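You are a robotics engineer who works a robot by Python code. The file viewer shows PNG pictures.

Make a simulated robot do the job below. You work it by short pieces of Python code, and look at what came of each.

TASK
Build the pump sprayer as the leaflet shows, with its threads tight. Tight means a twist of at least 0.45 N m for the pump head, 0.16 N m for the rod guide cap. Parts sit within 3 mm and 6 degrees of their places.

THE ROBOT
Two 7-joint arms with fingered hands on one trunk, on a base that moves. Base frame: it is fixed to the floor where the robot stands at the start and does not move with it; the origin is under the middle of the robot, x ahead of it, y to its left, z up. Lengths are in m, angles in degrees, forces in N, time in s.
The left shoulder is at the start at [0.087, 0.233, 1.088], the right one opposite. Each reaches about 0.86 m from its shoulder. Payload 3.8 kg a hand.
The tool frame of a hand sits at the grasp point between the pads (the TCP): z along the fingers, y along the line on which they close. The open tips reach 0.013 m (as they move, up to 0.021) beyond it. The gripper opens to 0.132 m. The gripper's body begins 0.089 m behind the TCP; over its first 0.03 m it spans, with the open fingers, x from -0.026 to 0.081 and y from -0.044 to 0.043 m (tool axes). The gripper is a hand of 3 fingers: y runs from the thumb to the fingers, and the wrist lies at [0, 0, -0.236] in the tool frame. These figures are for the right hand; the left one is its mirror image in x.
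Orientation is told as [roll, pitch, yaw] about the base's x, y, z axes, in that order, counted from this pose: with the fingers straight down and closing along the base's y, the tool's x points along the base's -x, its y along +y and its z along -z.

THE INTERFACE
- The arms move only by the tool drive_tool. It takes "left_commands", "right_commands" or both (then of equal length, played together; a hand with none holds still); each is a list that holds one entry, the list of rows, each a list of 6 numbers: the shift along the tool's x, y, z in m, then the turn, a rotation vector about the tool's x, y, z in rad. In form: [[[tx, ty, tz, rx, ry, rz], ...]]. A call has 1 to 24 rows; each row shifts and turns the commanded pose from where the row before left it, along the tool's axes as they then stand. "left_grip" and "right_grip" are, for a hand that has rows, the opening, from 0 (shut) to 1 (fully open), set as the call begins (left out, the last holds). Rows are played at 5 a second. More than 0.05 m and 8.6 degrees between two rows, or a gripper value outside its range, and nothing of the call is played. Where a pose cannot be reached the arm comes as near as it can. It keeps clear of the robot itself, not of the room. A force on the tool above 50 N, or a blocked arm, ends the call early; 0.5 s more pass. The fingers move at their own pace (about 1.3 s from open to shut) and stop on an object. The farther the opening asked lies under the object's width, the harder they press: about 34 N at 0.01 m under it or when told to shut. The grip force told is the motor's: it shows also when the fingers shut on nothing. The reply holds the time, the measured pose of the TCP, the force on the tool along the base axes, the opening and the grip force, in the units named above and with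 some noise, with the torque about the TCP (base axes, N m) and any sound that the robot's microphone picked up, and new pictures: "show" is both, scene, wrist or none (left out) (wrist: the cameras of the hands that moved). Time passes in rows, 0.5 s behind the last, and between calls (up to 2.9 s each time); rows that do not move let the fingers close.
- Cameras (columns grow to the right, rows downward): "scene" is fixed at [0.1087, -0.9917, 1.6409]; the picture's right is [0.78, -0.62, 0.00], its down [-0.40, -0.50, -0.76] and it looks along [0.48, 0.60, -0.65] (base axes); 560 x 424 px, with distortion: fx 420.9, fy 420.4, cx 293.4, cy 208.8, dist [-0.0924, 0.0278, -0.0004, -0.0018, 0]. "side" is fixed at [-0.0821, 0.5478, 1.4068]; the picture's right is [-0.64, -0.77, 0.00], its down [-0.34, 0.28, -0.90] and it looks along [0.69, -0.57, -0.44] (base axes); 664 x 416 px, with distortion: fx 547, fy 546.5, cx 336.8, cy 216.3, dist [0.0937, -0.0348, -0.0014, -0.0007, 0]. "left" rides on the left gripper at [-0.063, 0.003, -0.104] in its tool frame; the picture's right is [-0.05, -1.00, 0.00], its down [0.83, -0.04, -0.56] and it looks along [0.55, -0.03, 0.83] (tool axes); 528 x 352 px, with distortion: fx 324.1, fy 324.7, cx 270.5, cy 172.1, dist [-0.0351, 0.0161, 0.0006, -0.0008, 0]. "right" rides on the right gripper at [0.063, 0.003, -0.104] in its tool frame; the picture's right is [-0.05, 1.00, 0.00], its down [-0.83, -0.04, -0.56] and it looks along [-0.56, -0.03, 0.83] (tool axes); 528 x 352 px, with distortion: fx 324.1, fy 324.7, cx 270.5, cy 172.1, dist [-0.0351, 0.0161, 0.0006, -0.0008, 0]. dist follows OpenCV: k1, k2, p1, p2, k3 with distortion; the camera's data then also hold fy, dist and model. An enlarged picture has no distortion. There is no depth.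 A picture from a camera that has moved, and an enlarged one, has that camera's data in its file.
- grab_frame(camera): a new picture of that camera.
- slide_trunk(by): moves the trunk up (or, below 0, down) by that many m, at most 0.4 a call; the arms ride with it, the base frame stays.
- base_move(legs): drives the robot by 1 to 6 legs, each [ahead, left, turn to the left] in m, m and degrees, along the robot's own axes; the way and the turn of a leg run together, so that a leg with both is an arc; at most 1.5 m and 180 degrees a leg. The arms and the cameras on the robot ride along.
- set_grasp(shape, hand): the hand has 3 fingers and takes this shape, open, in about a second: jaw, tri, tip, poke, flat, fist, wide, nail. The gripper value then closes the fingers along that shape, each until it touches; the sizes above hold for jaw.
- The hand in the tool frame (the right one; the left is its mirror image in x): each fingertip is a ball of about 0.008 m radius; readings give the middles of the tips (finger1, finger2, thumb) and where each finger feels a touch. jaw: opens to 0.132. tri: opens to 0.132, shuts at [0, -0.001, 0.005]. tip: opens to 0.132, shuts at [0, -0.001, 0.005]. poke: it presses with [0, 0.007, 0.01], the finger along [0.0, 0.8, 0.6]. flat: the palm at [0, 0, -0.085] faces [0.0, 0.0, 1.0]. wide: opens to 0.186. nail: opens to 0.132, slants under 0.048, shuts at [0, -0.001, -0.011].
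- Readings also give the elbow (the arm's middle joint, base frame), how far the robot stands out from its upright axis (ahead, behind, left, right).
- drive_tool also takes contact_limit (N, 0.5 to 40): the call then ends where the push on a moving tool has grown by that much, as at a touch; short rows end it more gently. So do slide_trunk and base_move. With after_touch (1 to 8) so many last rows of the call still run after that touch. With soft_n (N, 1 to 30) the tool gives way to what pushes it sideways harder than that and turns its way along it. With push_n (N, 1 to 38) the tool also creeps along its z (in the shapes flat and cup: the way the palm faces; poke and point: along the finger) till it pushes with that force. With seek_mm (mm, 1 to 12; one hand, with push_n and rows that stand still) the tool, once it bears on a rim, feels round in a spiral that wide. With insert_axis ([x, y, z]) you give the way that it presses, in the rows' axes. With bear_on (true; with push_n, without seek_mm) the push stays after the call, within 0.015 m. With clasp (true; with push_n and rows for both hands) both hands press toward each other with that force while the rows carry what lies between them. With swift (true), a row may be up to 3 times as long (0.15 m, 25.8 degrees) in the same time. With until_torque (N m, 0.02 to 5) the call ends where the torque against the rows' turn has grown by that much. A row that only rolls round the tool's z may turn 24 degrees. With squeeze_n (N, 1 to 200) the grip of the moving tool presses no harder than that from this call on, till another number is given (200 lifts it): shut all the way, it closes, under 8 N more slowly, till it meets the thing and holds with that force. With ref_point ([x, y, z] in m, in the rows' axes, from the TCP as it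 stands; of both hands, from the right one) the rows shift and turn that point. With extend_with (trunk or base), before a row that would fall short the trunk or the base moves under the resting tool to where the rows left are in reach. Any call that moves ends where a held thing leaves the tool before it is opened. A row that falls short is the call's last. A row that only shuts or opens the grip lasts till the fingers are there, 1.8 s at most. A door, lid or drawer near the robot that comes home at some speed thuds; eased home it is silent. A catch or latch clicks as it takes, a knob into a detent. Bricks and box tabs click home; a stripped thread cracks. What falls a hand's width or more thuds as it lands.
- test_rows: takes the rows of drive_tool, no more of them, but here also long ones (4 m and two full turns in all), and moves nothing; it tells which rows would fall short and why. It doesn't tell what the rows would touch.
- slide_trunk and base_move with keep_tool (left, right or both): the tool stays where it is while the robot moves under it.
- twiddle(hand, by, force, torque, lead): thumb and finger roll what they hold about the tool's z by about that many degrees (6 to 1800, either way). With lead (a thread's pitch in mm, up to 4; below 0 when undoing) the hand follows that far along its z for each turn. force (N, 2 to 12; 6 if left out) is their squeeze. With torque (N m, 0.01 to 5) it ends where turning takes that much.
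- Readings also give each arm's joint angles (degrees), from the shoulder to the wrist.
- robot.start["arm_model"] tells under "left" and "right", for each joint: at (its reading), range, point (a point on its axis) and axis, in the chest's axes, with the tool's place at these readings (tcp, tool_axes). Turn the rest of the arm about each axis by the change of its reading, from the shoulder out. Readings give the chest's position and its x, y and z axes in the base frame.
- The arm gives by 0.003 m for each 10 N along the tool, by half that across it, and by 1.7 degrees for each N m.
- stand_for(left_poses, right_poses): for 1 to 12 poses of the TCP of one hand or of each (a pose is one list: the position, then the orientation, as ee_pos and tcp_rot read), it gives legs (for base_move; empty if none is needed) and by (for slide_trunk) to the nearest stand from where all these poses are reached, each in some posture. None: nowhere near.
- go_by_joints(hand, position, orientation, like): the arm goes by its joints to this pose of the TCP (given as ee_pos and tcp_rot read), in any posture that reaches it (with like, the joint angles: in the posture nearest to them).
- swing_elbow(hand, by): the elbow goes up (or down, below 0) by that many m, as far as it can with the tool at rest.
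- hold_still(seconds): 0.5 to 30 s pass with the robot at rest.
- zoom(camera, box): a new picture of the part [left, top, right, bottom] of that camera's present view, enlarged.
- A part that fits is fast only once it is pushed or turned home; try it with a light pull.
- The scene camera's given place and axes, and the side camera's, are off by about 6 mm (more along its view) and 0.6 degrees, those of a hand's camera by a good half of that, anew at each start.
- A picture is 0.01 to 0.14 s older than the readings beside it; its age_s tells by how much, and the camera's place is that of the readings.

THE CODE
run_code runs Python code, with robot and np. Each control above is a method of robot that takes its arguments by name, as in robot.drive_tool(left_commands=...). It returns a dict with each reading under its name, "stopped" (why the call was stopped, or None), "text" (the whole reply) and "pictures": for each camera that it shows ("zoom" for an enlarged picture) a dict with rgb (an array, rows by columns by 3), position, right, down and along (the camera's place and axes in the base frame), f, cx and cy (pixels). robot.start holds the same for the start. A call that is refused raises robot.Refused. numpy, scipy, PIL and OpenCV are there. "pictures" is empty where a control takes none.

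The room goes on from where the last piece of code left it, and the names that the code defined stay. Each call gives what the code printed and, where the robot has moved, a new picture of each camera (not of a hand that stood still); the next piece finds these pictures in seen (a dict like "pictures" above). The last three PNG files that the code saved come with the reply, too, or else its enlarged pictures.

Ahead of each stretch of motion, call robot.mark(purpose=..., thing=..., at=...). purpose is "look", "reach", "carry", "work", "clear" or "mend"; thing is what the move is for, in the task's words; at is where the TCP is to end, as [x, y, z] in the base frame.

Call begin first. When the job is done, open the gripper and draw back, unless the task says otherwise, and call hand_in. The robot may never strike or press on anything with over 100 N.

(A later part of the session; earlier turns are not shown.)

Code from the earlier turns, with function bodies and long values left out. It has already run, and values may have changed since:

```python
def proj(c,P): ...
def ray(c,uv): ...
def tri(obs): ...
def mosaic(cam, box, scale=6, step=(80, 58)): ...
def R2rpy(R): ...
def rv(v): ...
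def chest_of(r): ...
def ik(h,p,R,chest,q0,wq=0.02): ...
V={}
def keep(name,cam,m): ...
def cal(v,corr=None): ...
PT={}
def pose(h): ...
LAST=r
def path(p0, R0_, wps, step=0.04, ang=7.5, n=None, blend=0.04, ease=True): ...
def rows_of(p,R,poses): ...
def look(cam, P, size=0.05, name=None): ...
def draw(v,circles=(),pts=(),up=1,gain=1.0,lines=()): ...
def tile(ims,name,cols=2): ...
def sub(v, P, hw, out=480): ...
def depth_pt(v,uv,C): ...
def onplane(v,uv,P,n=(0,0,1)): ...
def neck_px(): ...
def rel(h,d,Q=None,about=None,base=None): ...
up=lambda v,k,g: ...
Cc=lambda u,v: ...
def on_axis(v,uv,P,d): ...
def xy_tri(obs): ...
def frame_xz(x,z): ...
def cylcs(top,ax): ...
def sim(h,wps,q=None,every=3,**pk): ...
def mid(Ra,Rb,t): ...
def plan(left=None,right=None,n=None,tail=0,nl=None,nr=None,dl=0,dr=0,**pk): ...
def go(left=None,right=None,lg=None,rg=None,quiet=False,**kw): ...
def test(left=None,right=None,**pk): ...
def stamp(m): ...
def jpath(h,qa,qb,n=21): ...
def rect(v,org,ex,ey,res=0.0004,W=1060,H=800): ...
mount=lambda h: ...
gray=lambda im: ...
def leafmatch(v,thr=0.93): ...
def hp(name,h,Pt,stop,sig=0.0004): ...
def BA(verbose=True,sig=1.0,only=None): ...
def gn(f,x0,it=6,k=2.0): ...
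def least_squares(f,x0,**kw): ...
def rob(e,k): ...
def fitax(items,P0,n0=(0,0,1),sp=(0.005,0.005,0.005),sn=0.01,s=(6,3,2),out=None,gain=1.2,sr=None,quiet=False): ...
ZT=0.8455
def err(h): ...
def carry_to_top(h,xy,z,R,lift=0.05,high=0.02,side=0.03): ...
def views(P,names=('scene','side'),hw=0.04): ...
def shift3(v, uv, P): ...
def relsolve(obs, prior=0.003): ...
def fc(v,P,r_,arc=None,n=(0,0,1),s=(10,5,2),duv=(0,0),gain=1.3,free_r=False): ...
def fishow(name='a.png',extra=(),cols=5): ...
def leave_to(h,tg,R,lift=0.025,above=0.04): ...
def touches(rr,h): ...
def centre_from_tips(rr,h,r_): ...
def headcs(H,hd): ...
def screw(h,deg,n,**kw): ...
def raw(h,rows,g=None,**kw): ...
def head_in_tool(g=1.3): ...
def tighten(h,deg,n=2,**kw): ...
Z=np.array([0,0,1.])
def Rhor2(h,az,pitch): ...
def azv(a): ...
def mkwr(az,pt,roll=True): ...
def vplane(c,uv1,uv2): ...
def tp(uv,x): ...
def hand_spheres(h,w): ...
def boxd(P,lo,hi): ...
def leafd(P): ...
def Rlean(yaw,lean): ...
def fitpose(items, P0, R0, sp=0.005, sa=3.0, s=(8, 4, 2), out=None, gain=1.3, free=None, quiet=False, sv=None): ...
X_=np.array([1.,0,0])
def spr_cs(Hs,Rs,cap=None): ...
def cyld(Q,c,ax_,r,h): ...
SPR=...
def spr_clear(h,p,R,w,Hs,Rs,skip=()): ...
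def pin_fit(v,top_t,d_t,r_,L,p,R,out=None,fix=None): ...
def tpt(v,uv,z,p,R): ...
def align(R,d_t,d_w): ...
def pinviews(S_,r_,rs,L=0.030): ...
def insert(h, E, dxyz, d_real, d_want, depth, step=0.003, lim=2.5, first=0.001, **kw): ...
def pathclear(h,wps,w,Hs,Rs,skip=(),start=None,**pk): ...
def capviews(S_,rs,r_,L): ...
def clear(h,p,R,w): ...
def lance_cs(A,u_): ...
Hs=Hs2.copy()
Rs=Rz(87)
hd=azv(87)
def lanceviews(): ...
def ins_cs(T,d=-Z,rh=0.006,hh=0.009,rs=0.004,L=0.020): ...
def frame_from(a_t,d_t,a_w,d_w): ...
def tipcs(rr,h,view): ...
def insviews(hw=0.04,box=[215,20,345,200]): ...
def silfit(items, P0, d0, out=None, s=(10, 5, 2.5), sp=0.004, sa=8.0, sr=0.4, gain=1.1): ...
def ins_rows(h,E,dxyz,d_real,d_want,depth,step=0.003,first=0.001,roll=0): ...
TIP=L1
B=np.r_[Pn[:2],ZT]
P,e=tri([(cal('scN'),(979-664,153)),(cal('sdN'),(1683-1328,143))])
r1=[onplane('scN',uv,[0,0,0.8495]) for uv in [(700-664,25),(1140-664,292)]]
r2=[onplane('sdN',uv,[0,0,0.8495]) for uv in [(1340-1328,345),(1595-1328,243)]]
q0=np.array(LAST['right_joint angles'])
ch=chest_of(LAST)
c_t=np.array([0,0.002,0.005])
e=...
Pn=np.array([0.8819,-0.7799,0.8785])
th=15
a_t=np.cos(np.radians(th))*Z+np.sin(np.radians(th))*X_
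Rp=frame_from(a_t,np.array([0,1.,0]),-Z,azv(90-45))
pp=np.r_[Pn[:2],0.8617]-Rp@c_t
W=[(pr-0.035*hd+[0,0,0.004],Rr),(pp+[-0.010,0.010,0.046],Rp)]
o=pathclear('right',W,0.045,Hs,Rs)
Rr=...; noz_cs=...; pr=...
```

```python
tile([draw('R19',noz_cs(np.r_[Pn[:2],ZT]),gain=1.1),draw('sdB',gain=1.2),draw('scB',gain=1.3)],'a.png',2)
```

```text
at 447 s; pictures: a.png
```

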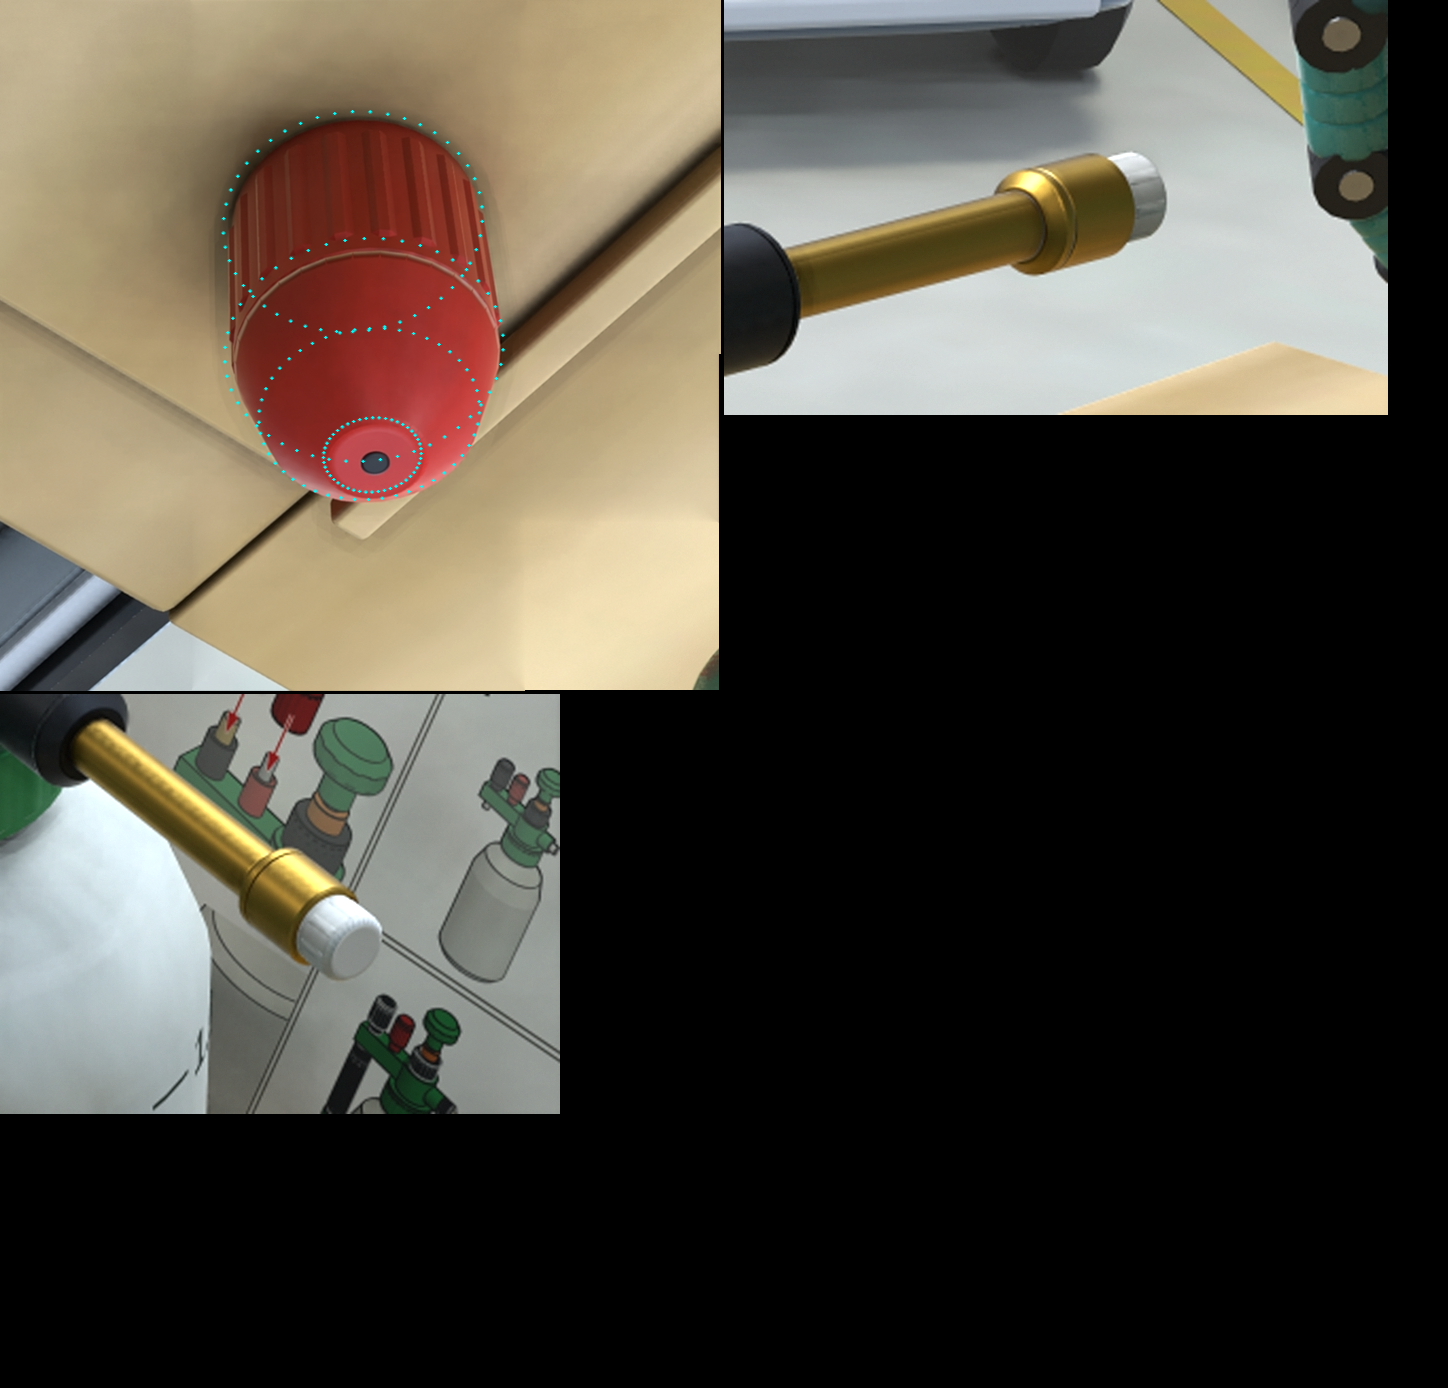

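```python
Pn=Pn+np.array([0.0005,-0.0004,0]);c_t=np.array([0,0.003,0.005])
pp=np.r_[Pn[:2],0.8620]-Rp@c_t
robot.mark(purpose='reach',thing='nozzle cap',at=list(pp))
rr=go(right=[(pp+[-0.001,0.001,0.016],Rp),(pp,Rp)],rg=0.27,n=5,tail=1,blend=0.01)
pr,Rr=pose('right')
keep('R20','right',mosaic('right',[215,85,365,215],5))
look('scene',Pn-[0,0,0.016],0.045,'scN2');look('side',Pn-[0,0,0.016],0.055,'sdN2')
B=np.r_[Pn[:2],ZT]
print(Rr.T@(np.r_[Pn[:2],0.862]-pr))
tile([draw('R20',noz_cs(B),pts=[pr+Rr@c_t],gain=1.1),draw('scN2',gain=1.2),draw('sdN2',gain=1.2)],'a.png')
```

```text
t 448.5 stopped: None
  right p [ 0.8807 -0.7801  0.8666] rpy [ -0.1 -15.2 -45.5] F [0.0, 1.0, 0.4] M [0.02, 0.02, 0.02] w 0.0363 gf 0.0 q [114.7, 75.7, -97.6, 55.2, 98.0, -71.5, -39.7]
   tips [[0.0115, 0.0252, 0.0046], [-0.0122, 0.0261, 0.0051], [0.0004, -0.0275, 0.0038]]
  | left_touch: [[-0.0122, 0.0589, 0.0053], [0.0114, 0.0587, 0.0049], [0.0001, -0.0583, -0.0025]]
  | right joints allow a turn about the tool's z of: [210.0, -130.0]
[-0.0001  0.0011  0.0048]
at 449 s; pictures: scene, right, side, a.png
```

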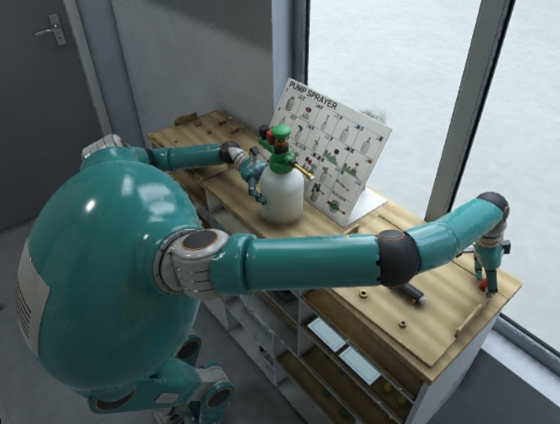

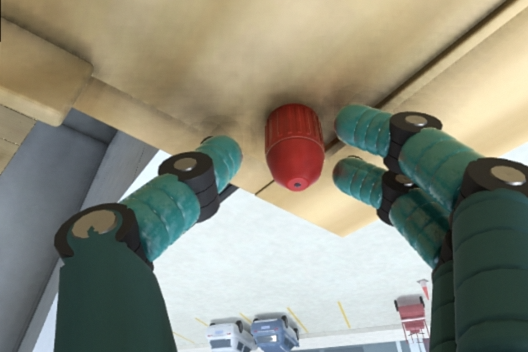

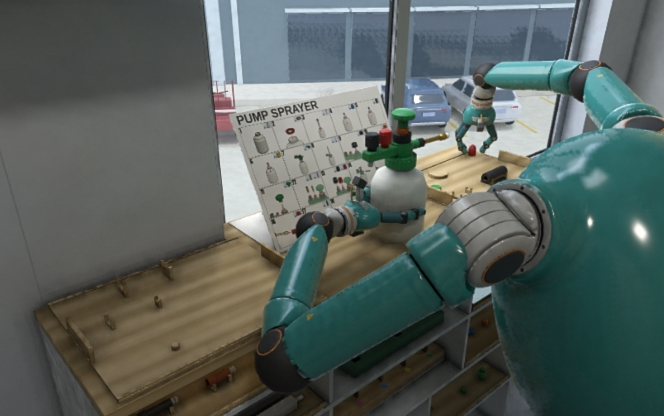

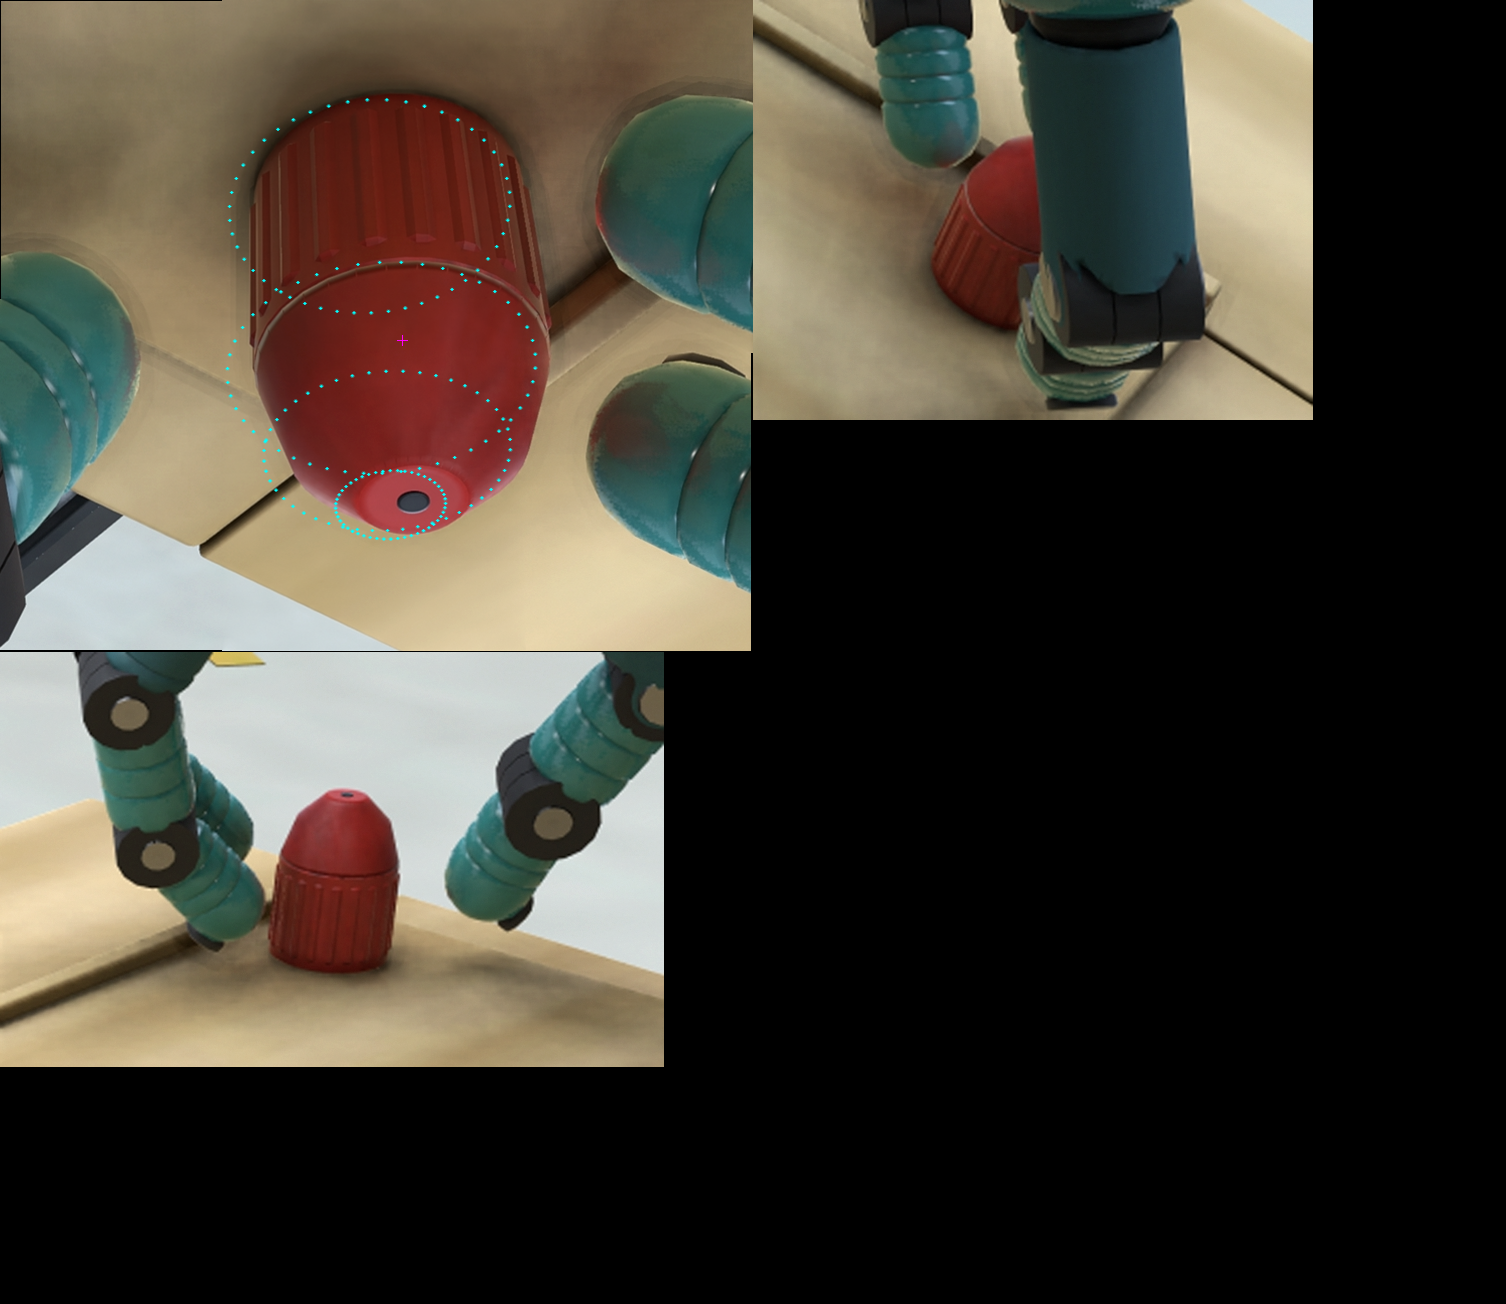

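```python
pr,Rr=pose('right')
rr=raw('right',rows_of(pr,Rr,[(pr-0.002*Z,Rr)])+[[0]*6]*4,g=0.0,squeeze_n=10)
pr,Rr=pose('right')
keep('R20','right',mosaic('right',[215,85,365,215],5))
look('side',Pn-[0,0,0.016],0.055,'sdN2')
print(centre_from_tips(rr,'right',0.0117))
tile([draw('R20',noz_cs(B),pts=[pr+Rr@c_t],gain=1.1),draw('sdN2',gain=1.2)],'a.png')
```

```text
t 450.0 stopped: None
  right p [ 0.8806 -0.7806  0.8657] rpy [ -0.  -15.3 -45.5] F [-0.1, -0.3, -0.1] M [-0.01, -0.04, 0.01] w 0.0131 gf 7.1 q [114.5, 75.7, -97.5, 55.2, 98.0, -71.3, -39.7]
   tips [[0.012, 0.0159, 0.0051], [-0.0121, 0.0159, 0.005], [-0.0004, -0.0151, 0.0035]]
  | left_mean force: [0.41, -0.13, -0.06]
  | left_touch: [[-0.0124, 0.0591, 0.0048], [0.0118, 0.0591, 0.0045], [-0.0001, -0.0586, -0.0021]]
  | right_mean force: [0.09, -0.03, 0.1]
  | right_touch: [[0.0069, 0.0121, 0.006], [-0.0079, 0.0116, 0.0042], [-0.0008, -0.0075, 0.0045]]
  | right joints allow a turn about the tool's z of: [210.0, -130.0]
[-0.      0.0033 -0.0019]
at 450 s; pictures: scene, right, side, a.png
```

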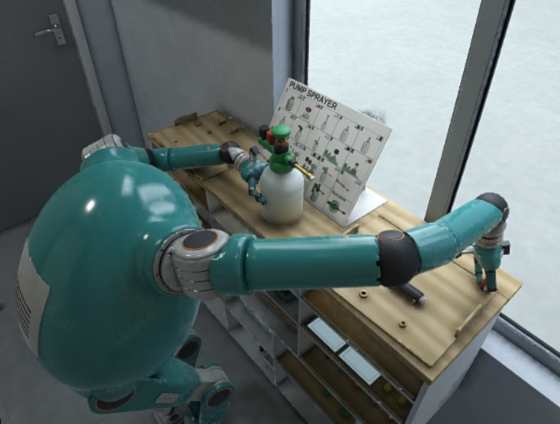

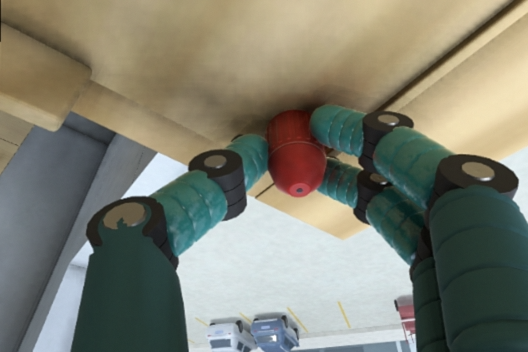

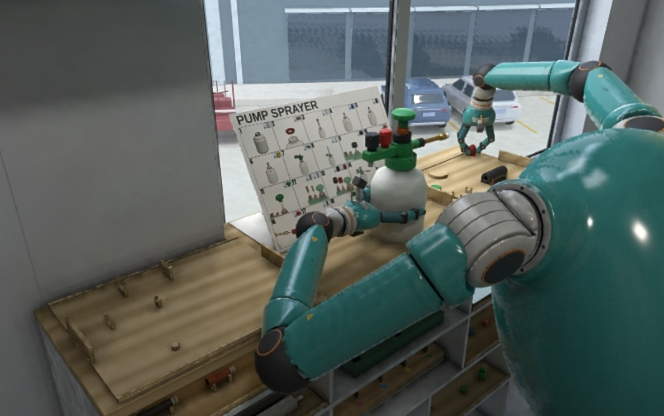

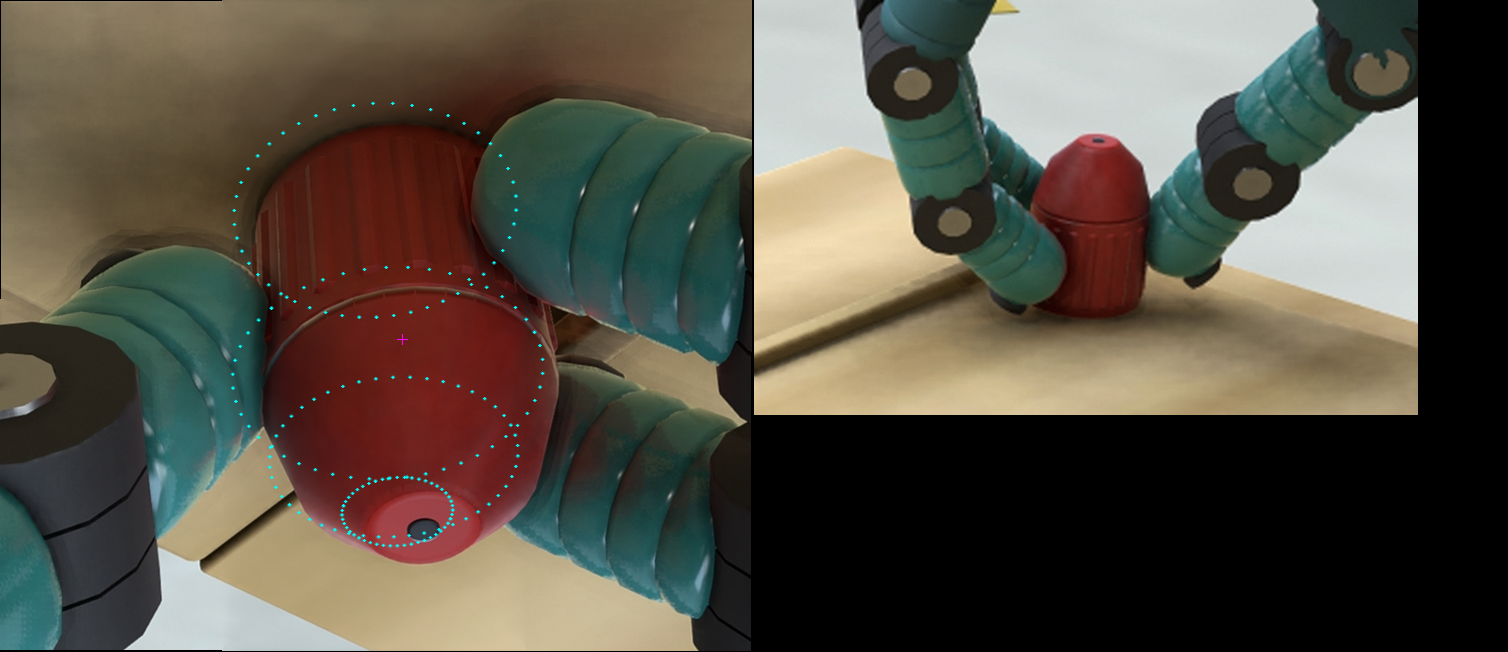

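```python
pr,Rr=pose('right');a_t=Rr.T@(-Z);B_t=np.array([0,0.0035,0.005])+0.015*a_t
Ri=rv(np.radians(20)*hd)@frame_from(a_t,np.array([0,1.,0]),hd,azv(-3));pi=TIP-0.021*hd-Ri@B_t
W=[(pr+[0,0,0.018],Rr),(pr+[-0.012,0.012,0.05],Rr),(pi-0.045*hd,Ri),(pi,Ri)]
o=pathclear('right',W,0.02,Hs,Rs);sim('right',W);t=test(right=W,blend=0.02)
robot.mark(purpose='carry',thing='nozzle cap',at=list(pi))
if 'every row is in reach' in t['text']:
    rr=go(right=W,blend=0.02,tail=1)
def nozviews(hw=0.05,box=[215,20,365,215]):
    pr,Rr=pose('right');E=pr+Rr@B_t;d=Rr@a_t
    print('end',E,'off',(Rs.T@(E-TIP)*1000).round(1),'dir',Rs.T@d)
    look('side',TIP-0.01*hd,hw,'sdA');look('scene',TIP-0.01*hd,hw,'scA');keep('RA','right',mosaic('right',box,4))
    cs=noz_cs(E,-d)+[(TIP,0.0075,hd),(TIP-0.008*hd,0.005,hd),(TIP+0.0125*hd,0.0075,hd)]
    tile([draw('sdA',cs,up=1.3,gain=1.3),draw('scA',cs,up=1.3,gain=1.4),draw('RA',cs,gain=1.2)],'a.png')
nozviews()
```

```text
right {'ins': 19, 'tray': 10}
0 [ 0.878 -0.778  0.887] [117.  77. -97.  56.  98. -74. -39.] elbow [ 0.54 -0.72  1.14] wrist [ 0.83 -0.73  1.11] err 0.0
3 [ 0.837 -0.722  0.935] [122.  79. -95.  59. 108. -88. -31.] elbow [ 0.53 -0.72  1.16] wrist [ 0.83 -0.72  1.17] err 0.0
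6 [ 0.792 -0.658  0.962] [122.  81. -92.  61. 124. -97. -17.] elbow [ 0.52 -0.73  1.16] wrist [ 0.82 -0.73  1.19] err 0.0
9 [ 0.748 -0.595  0.988] [120.  87. -90.  71. 142. -95.  -1.] elbow [ 0.49 -0.75  1.16] wrist [ 0.79 -0.73  1.18] err 0.0
12 [ 0.704 -0.531  1.015] [117.  96. -89.  88. 161. -83.  11.] elbow [ 0.45 -0.78  1.16] wrist [ 0.74 -0.72  1.15] err 0.0
15 [ 0.663 -0.464  1.04 ] [ 50.  93. -14. 105. 163. -68.  33.] elbow [ 0.4  -0.81  1.08] wrist [ 0.68 -0.69  1.11] err 0.0
17 [ 0.658 -0.415  1.044] [ 54.  90. -17. 113. 160. -58.  39.] elbow [ 0.42 -0.8   1.06] wrist [ 0.67 -0.64  1.1 ] err 0.0
18 rows; every row is in reach
right fingertips at the last pose, as now bent (base frame): [[0.675, -0.41, 1.048], [0.667, -0.417, 1.026], [0.642, -0.414, 1.048]]
t 454.9 stopped: None
  right p [ 0.6552 -0.4178  1.0441] rpy [ -54.7   65.3 -144.8] F [0.6, -1.1, -0.4] M [0.02, -0.01, 0.01] w 0.0129 gf 6.7 q [49.5, 85.2, -7.7, 112.4, 155.0, -60.9, 45.0]
   tips [[0.0114, 0.0156, 0.0065], [-0.0121, 0.0159, 0.005], [-0.0004, -0.0151, 0.0035]]
  | left_touch: [[-0.0117, 0.0587, 0.0048], [0.0121, 0.0593, 0.0041], [0.0001, -0.058, -0.0023]]
  | right_touch: [[0.0067, 0.0113, 0.0063], [-0.0076, 0.0119, 0.0041], [-0.0013, -0.008, 0.0045]]
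  | right joints allow a turn about the tool's z of: [130.0, -260.0]
end [ 0.659  -0.3981  1.0418] off [-23.6   2.6   0.3] dir [1.     0.0035 0.0063]
at 455 s; pictures: scene, right, side, a.png
```

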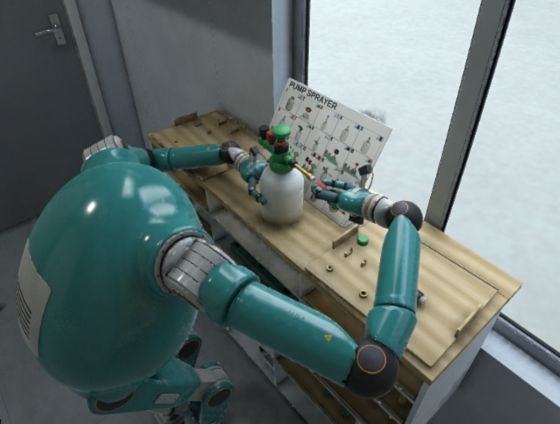

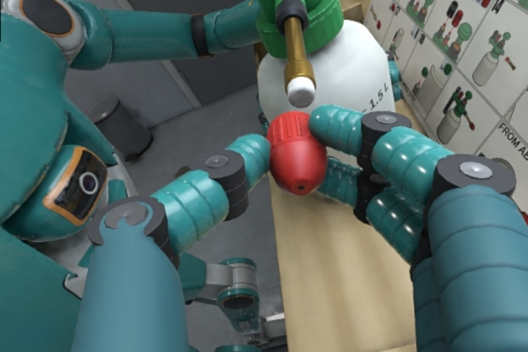

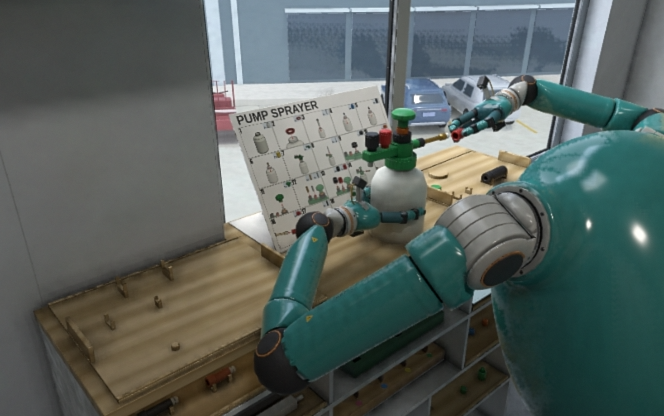

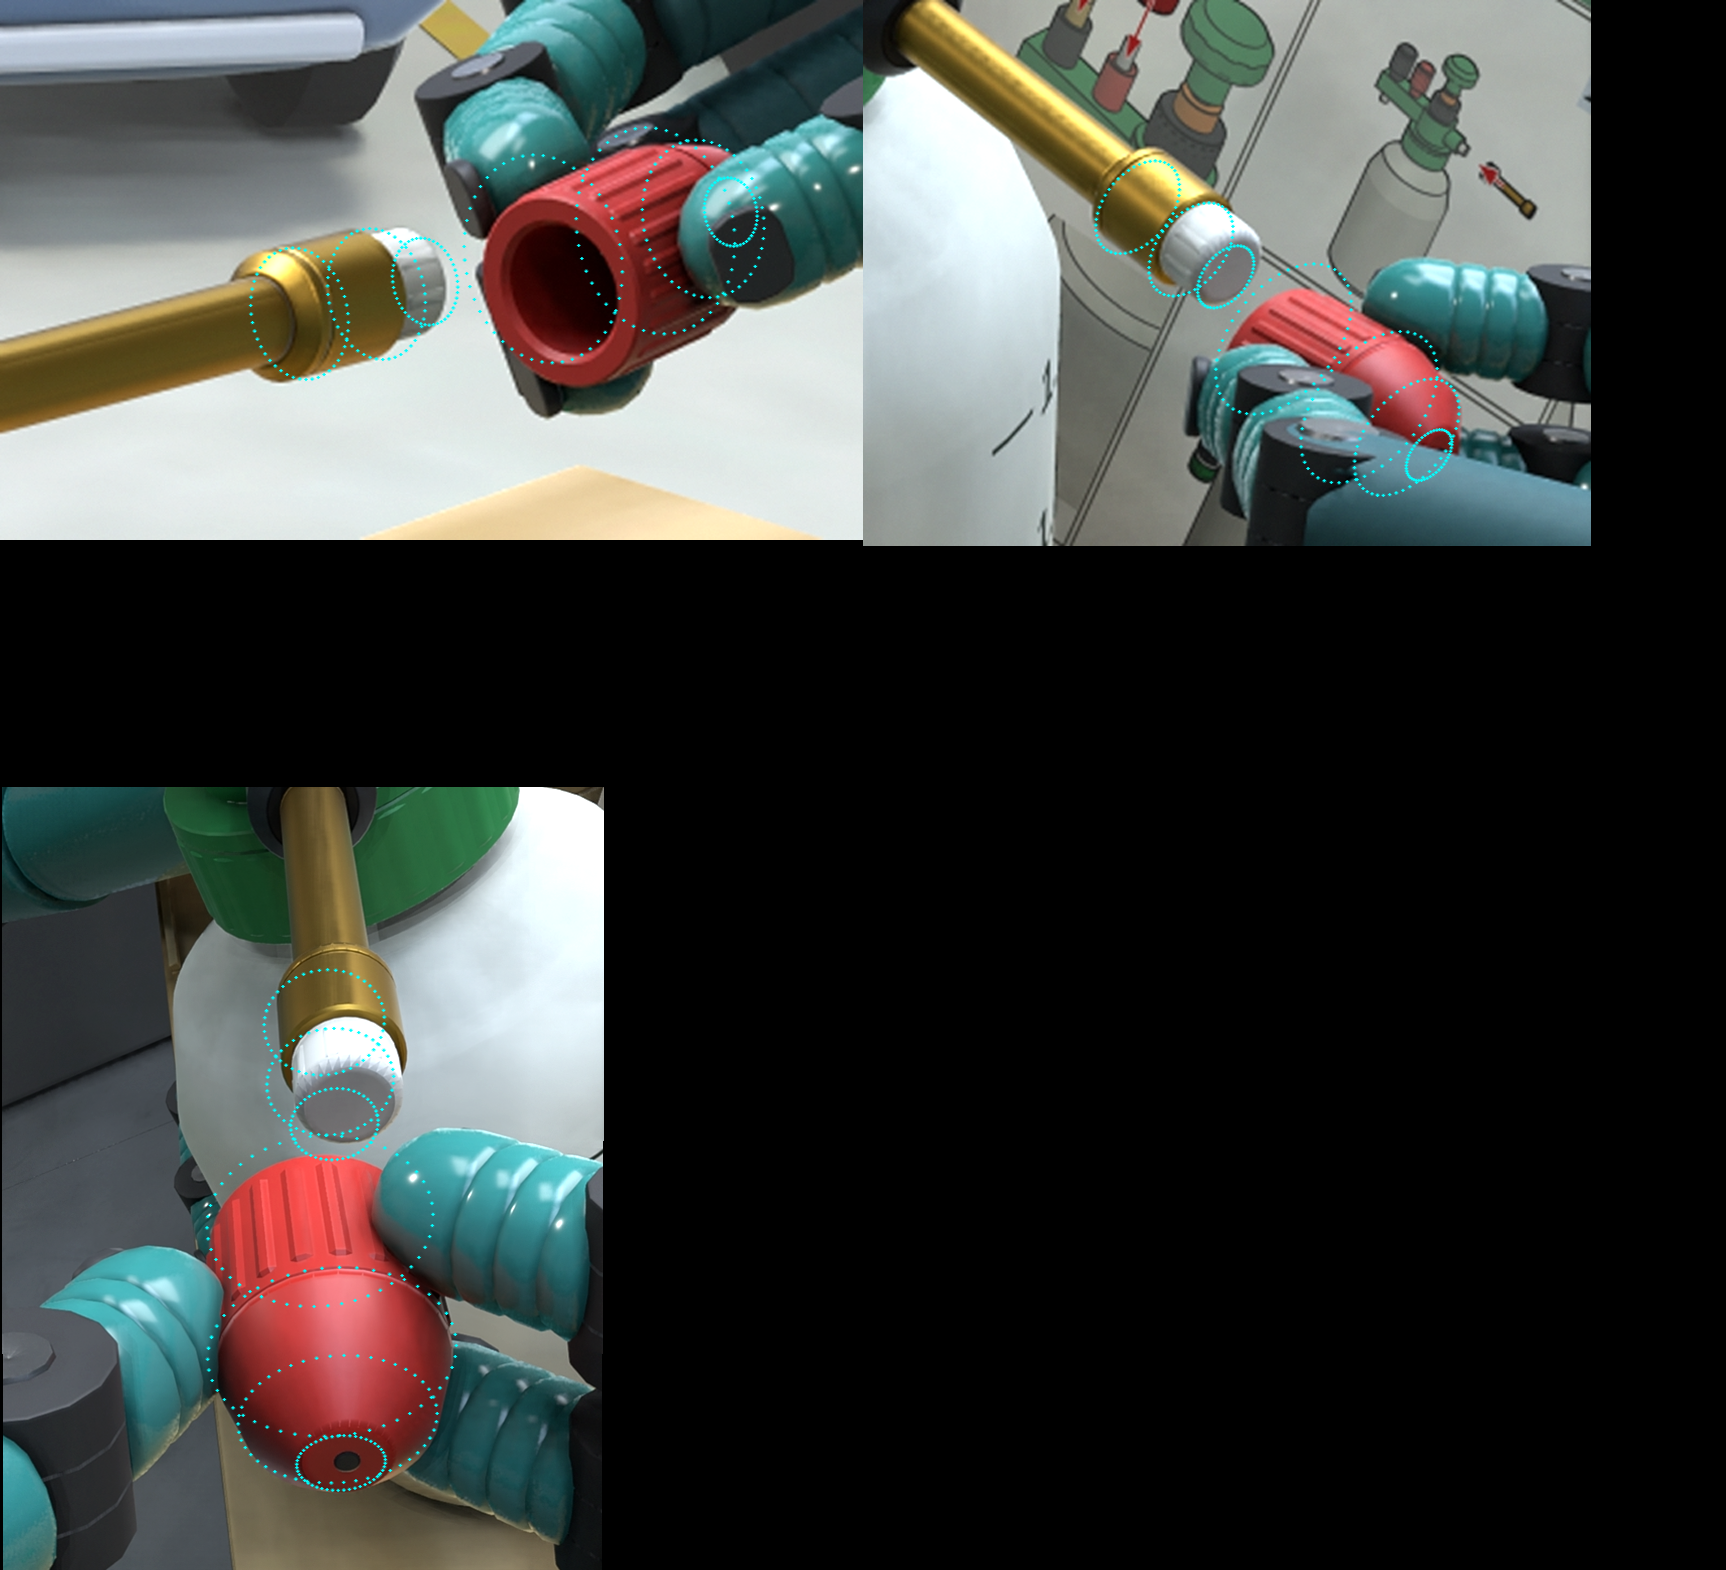

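```python
def regto(view,items,P0,n0,sp=(0.004,0.004,0.004),out=None,s=(14,8,4,2)):
    # shift this view's camera so that the known thing falls on its picture
    P,_=fitax([(view,)+i for i in items],P0,n0,sp=sp,sn=0.01,s=s,out=out,quiet=True)
    c=cal(view);w=P0-c['position'];w/=np.linalg.norm(w);d=P-P0;d=d-w*(d@w)
    V[view]['position']=V[view]['position']-d;print(view,'shifted',(d*1000).round(1))
out=[]
Lr,dlr=silfit([('scA',0.001,0.011,0.0075,(1,-1)),('scA',0.02,0.05,0.005,(1,-1)),('sdA',0.001,0.011,0.0075,(1,-1)),('sdA',0.02,0.05,0.005,(1,-1))],TIP,hd,out=out)
Tt,_=fitax([('scA',0,0.0049,None),('sdA',0.0012,0.0060,[(-70,70)])],Lr-0.008*hd,hd,sp=(0.001,0.004,0.001),s=(6,3,2),out=out,sr=0.3)
print(Rs.T@(Tt-Lr))
regto('RA',[(0,0.0049,None),(0.008,0.0060,[(20,160)])],Tt+np.array([0,0,0]),hd,out=out,s=(24,14,8,4,2))
tile(out,'a.png',4)
```

```text
axis [ 0.665  -0.3748  1.0409] [0.0476 0.9989 0.0017] dr [-0.01 -0.03] err [0.0, -0.0, 0.0, -0.2, -0.1, -0.0, 0.0, 0.0]
fit [ 0.6638 -0.382   1.0415] axis [ 0.0523  0.9986 -0.    ] tilt 0.0 err [0.28, 0.49] ('dr', array([0.29, 0.31]))
[-0.0073  0.0008  0.0006]
RA shifted [0.8 0.6 0.7]
at 455 s; pictures: a.png
```

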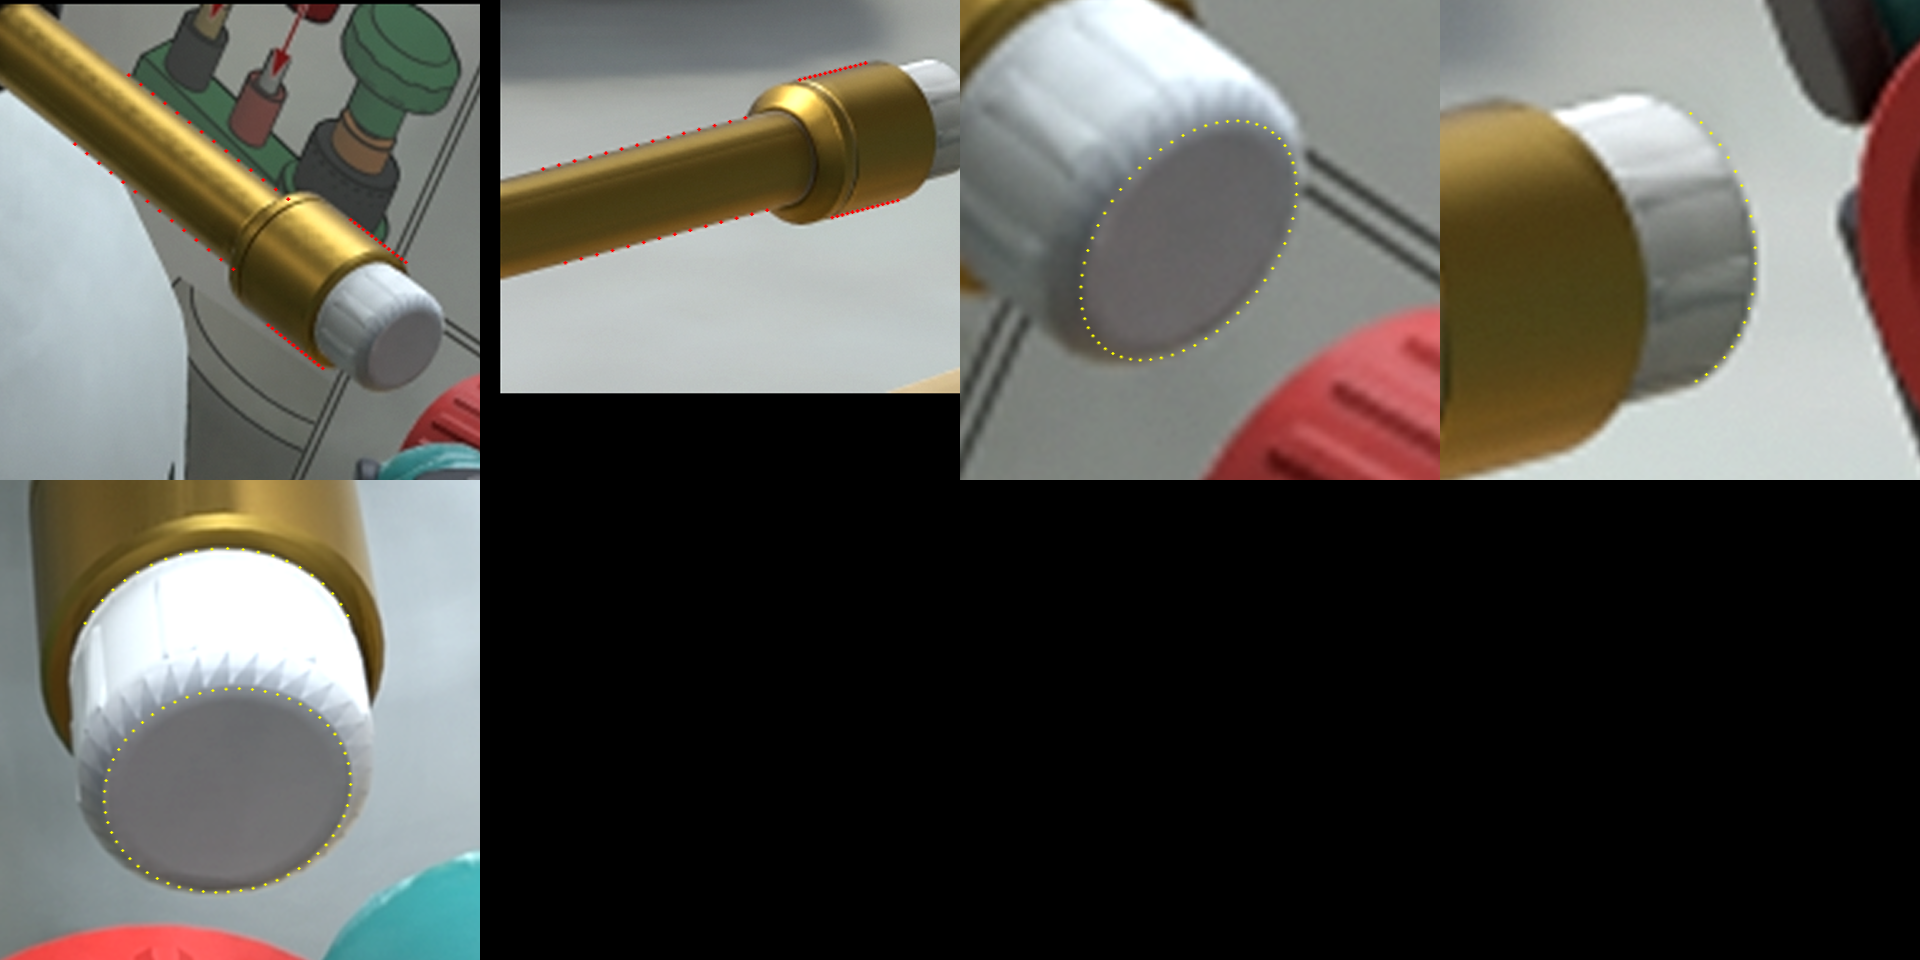

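```python
pr,Rr=pose('right');E=pr+Rr@B_t
E0=onplane('sdA',(554/1.3,292/1.3),E+np.array([0.0005,0,0]),(1,0,0));print(E0)
top0=tri([(cal('RA'),(346,1461-787)),(cal('scA'),((1440-864)/1.3,455/1.3))]);print(top0)
d0=E0-top0[0];print(np.linalg.norm(d0));d0/=np.linalg.norm(d0);print(Rs.T@d0)
out=[]
E1,d1=fitax([('sdA',0,0.0083,None),('sdA',-0.0005,0.0115,[(110,280)]),('RA',-0.0007,0.0115,[(70,150)]),('RA',-0.0203,0.0115,[(55,160)]),('RA',-0.033,0.0011,None),('RA',-0.0282,0.0092,[(215,325)]),('scA',-0.0007,0.0115,[(75,150)]),('scA',-0.0282,0.0092,[(0,45)])],E0,d0,sp=(0.003,0.003,0.003),sn=6,s=(12,8,4,2),out=out,sr=0.3)
tile(out,'a.png',3)
print(Rs.T@(E1-Tt)*1000,Rs.T@d1)
```

```text
[ 0.6595 -0.4026  1.0369]
(array([ 0.6575, -0.4329,  1.0425]), array([0.0001, 0.0001]))
0.030785438512107476
[ 0.9831 -0.0113 -0.1829]
fit [ 0.657  -0.401   1.0382] axis [-0.0022  0.9963 -0.0862] tilt 6.7 err [0.29, 0.8, 0.67, 2.35, 0.89, 0.72, 0.86, 1.73] ('dr', array([-0.46,  0.41,  0.13,  1.32,  0.46, -0.05, -0.  , -0.17]))
[-19.3654   5.7844  -3.2835] [ 0.9948  0.0543 -0.0862]
at 455 s; pictures: a.png
```

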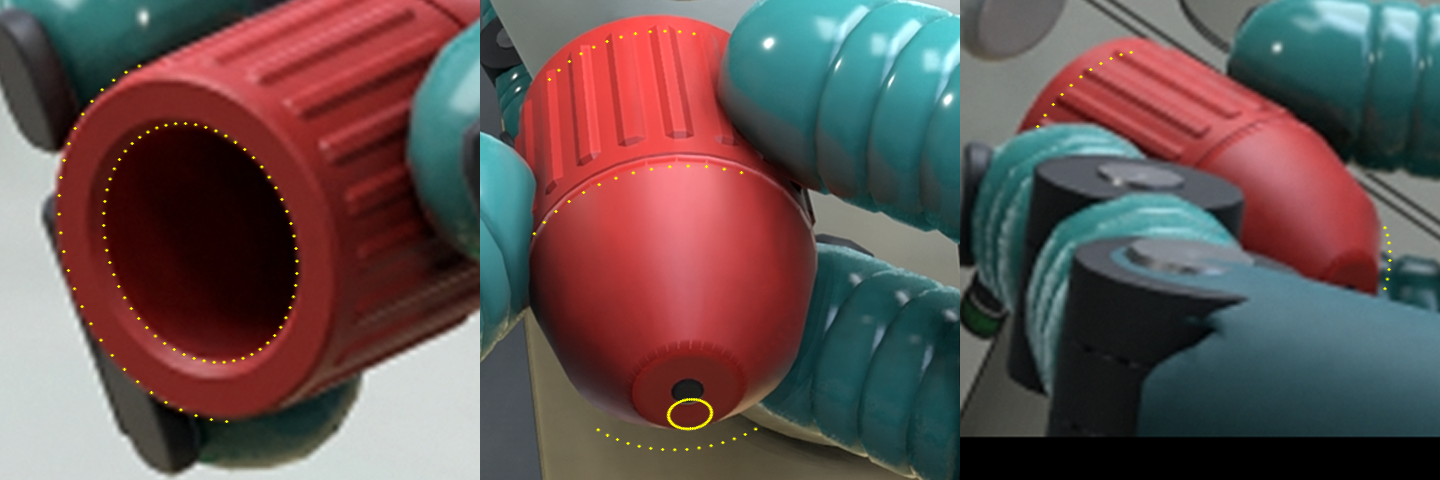

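```python
E0,e=tri([(cal('sdA'),(554/1.3,292/1.3)),(cal('RA'),(320,463))]);print(E0,e)
c=cal('RA');rd=ray(c,(346,674));ts=np.linspace(0.07,0.14,701);Q=c['position']+np.outer(ts,rd);k=np.argmin(np.abs(np.linalg.norm(Q-E0,axis=1)-0.033)+ (ts>0.125));T0=Q[k]
d0=(E0-T0)/0.033;print(T0,Rs.T@d0)
out=[]
E1,d1=fitax([('sdA',-0.0008,0.0079,None),('sdA',-0.0005,0.0115,[(110,280)]),('RA',-0.0007,0.0115,[(70,150)]),('RA',-0.0200,0.0115,[(55,160)]),('RA',-0.033,0.0011,None),('scA',-0.0007,0.0115,[(75,150)]),('scA',-0.0282,0.0092,[(0,45)])],E0,d0,sp=(0.002,0.002,0.002),sn=4,s=(6,4,2),out=out,sr=0.2)
cs=noz_cs(E1,-d1)
tile(out+[draw(sub(v,E1-0.016*d1,0.026),cs,gain=1.2) for v in ('sdA','RA','scA')],'a.png',3)
print(Rs.T@(E1-Tt)*1000,Rs.T@d1)
```

```text
[ 0.6572 -0.3997  1.0381] [0. 0.]
[ 0.6574 -0.4324  1.0421] [ 0.9915  0.0601 -0.1227]
fit [ 0.6565 -0.3995  1.0384] axis [-0.026   0.9944 -0.1028] tilt 1.5 err [0.41, 0.52, 0.62, 0.3, 0.24, 0.29, 0.38] ('dr', array([-0.09,  0.03,  0.26,  0.12,  0.09,  0.05,  0.07]))
[-17.9051   6.3827  -3.0681] [ 0.9916  0.078  -0.1028]
at 455 s; pictures: a.png
```

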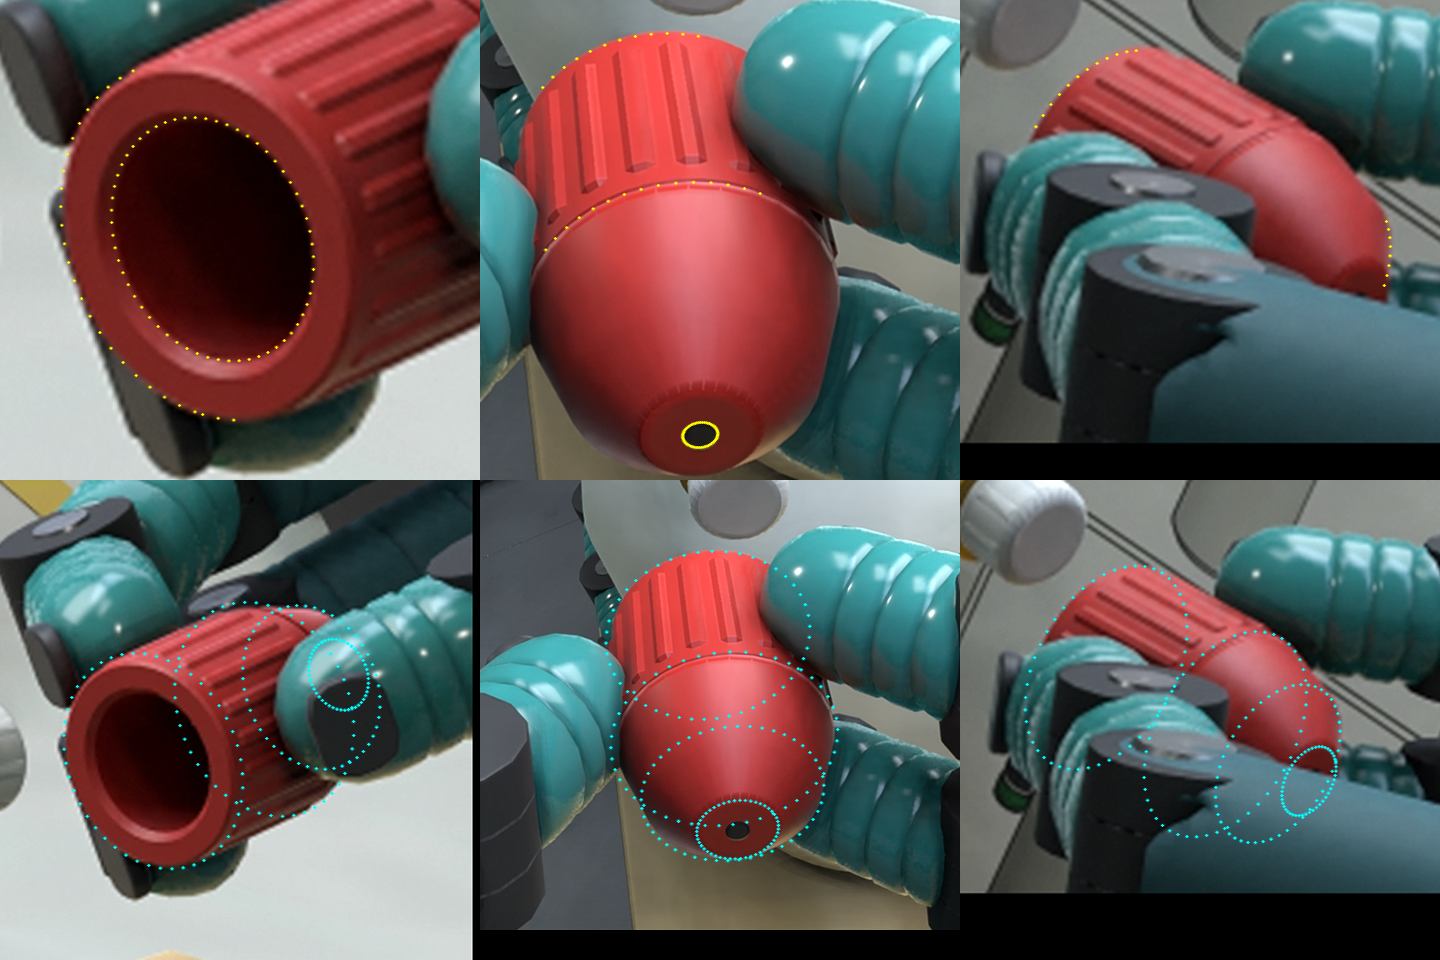

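```python
pr,Rr=pose('right');a_t=Rr.T@d1;B_t=Rr.T@(E1-pr)
off=E1-Tt;dx=-(off-hd*(off@hd))
rows,ps=ins_rows('right',E1,dx,d1,hd,0.042,first=0.008,step=0.004)
t=robot.test_rows(right_commands=[rows]);print(t['text'])
rows,ps=ins_rows('right',E1,dx,d1,hd,0.0195,first=0.008,step=0.004)
robot.mark(purpose='carry',thing='nozzle cap',at=list(ps[-1][0]+0.018*hd))
def capfit(sd=True):
    pr,Rr=pose('right');E=pr+Rr@B_t;d=Rr@a_t;out=[]
    return fitax([('sdA',-0.0005,0.0115,[(80,130),(230,280)]),('RA',-0.0007,0.0115,[(70,150)]),('RA',-0.0200,0.0115,[(55,160)]),('RA',-0.033,0.0011,None),('scA',-0.0007,0.0115,[(75,150)]),('scA',-0.0282,0.0092,[(0,45)])],E,d,sp=(0.002,0.002,0.002),sn=2,s=(8,4,2),out=out,sr=0.2)+(out,)
if 'every row is in reach' in t['text']:
    rr=raw('right',rows+[[0]*6],contact_limit=2.5)
    nozviews()
```

```text
every row is in reach
right fingertips at the last pose, as now bent (base frame): [[0.682, -0.371, 1.05], [0.674, -0.375, 1.027], [0.649, -0.372, 1.049]]
t 456.4 stopped: None
  right p [ 0.6614 -0.3988  1.0447] rpy [ -66.2   68.2 -159.7] F [-1.0, -0.2, 0.8] M [0.0, 0.0, -0.02] w 0.0129 gf 7.5 q [45.0, 73.8, -0.2, 116.2, 144.0, -56.4, 53.6]
   tips [[0.0114, 0.0156, 0.0065], [-0.0121, 0.0159, 0.005], [-0.0004, -0.0151, 0.0035]]
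  | left_touch: [[-0.0121, 0.0589, 0.005], [0.0118, 0.0588, 0.005], [0.0005, -0.058, -0.0017]]
  | right_touch: [[0.0065, 0.0118, 0.0062], [-0.0078, 0.0114, 0.004], [-0.0008, -0.0083, 0.004]]
  | right joints allow a turn about the tool's z of: [130.0, -260.0]
end [ 0.6642 -0.3803  1.0408] off [-5.6 -1.7 -0.7] dir [ 1.      0.0012 -0.0097]
at 456 s; pictures: scene, right, side, a.png
```

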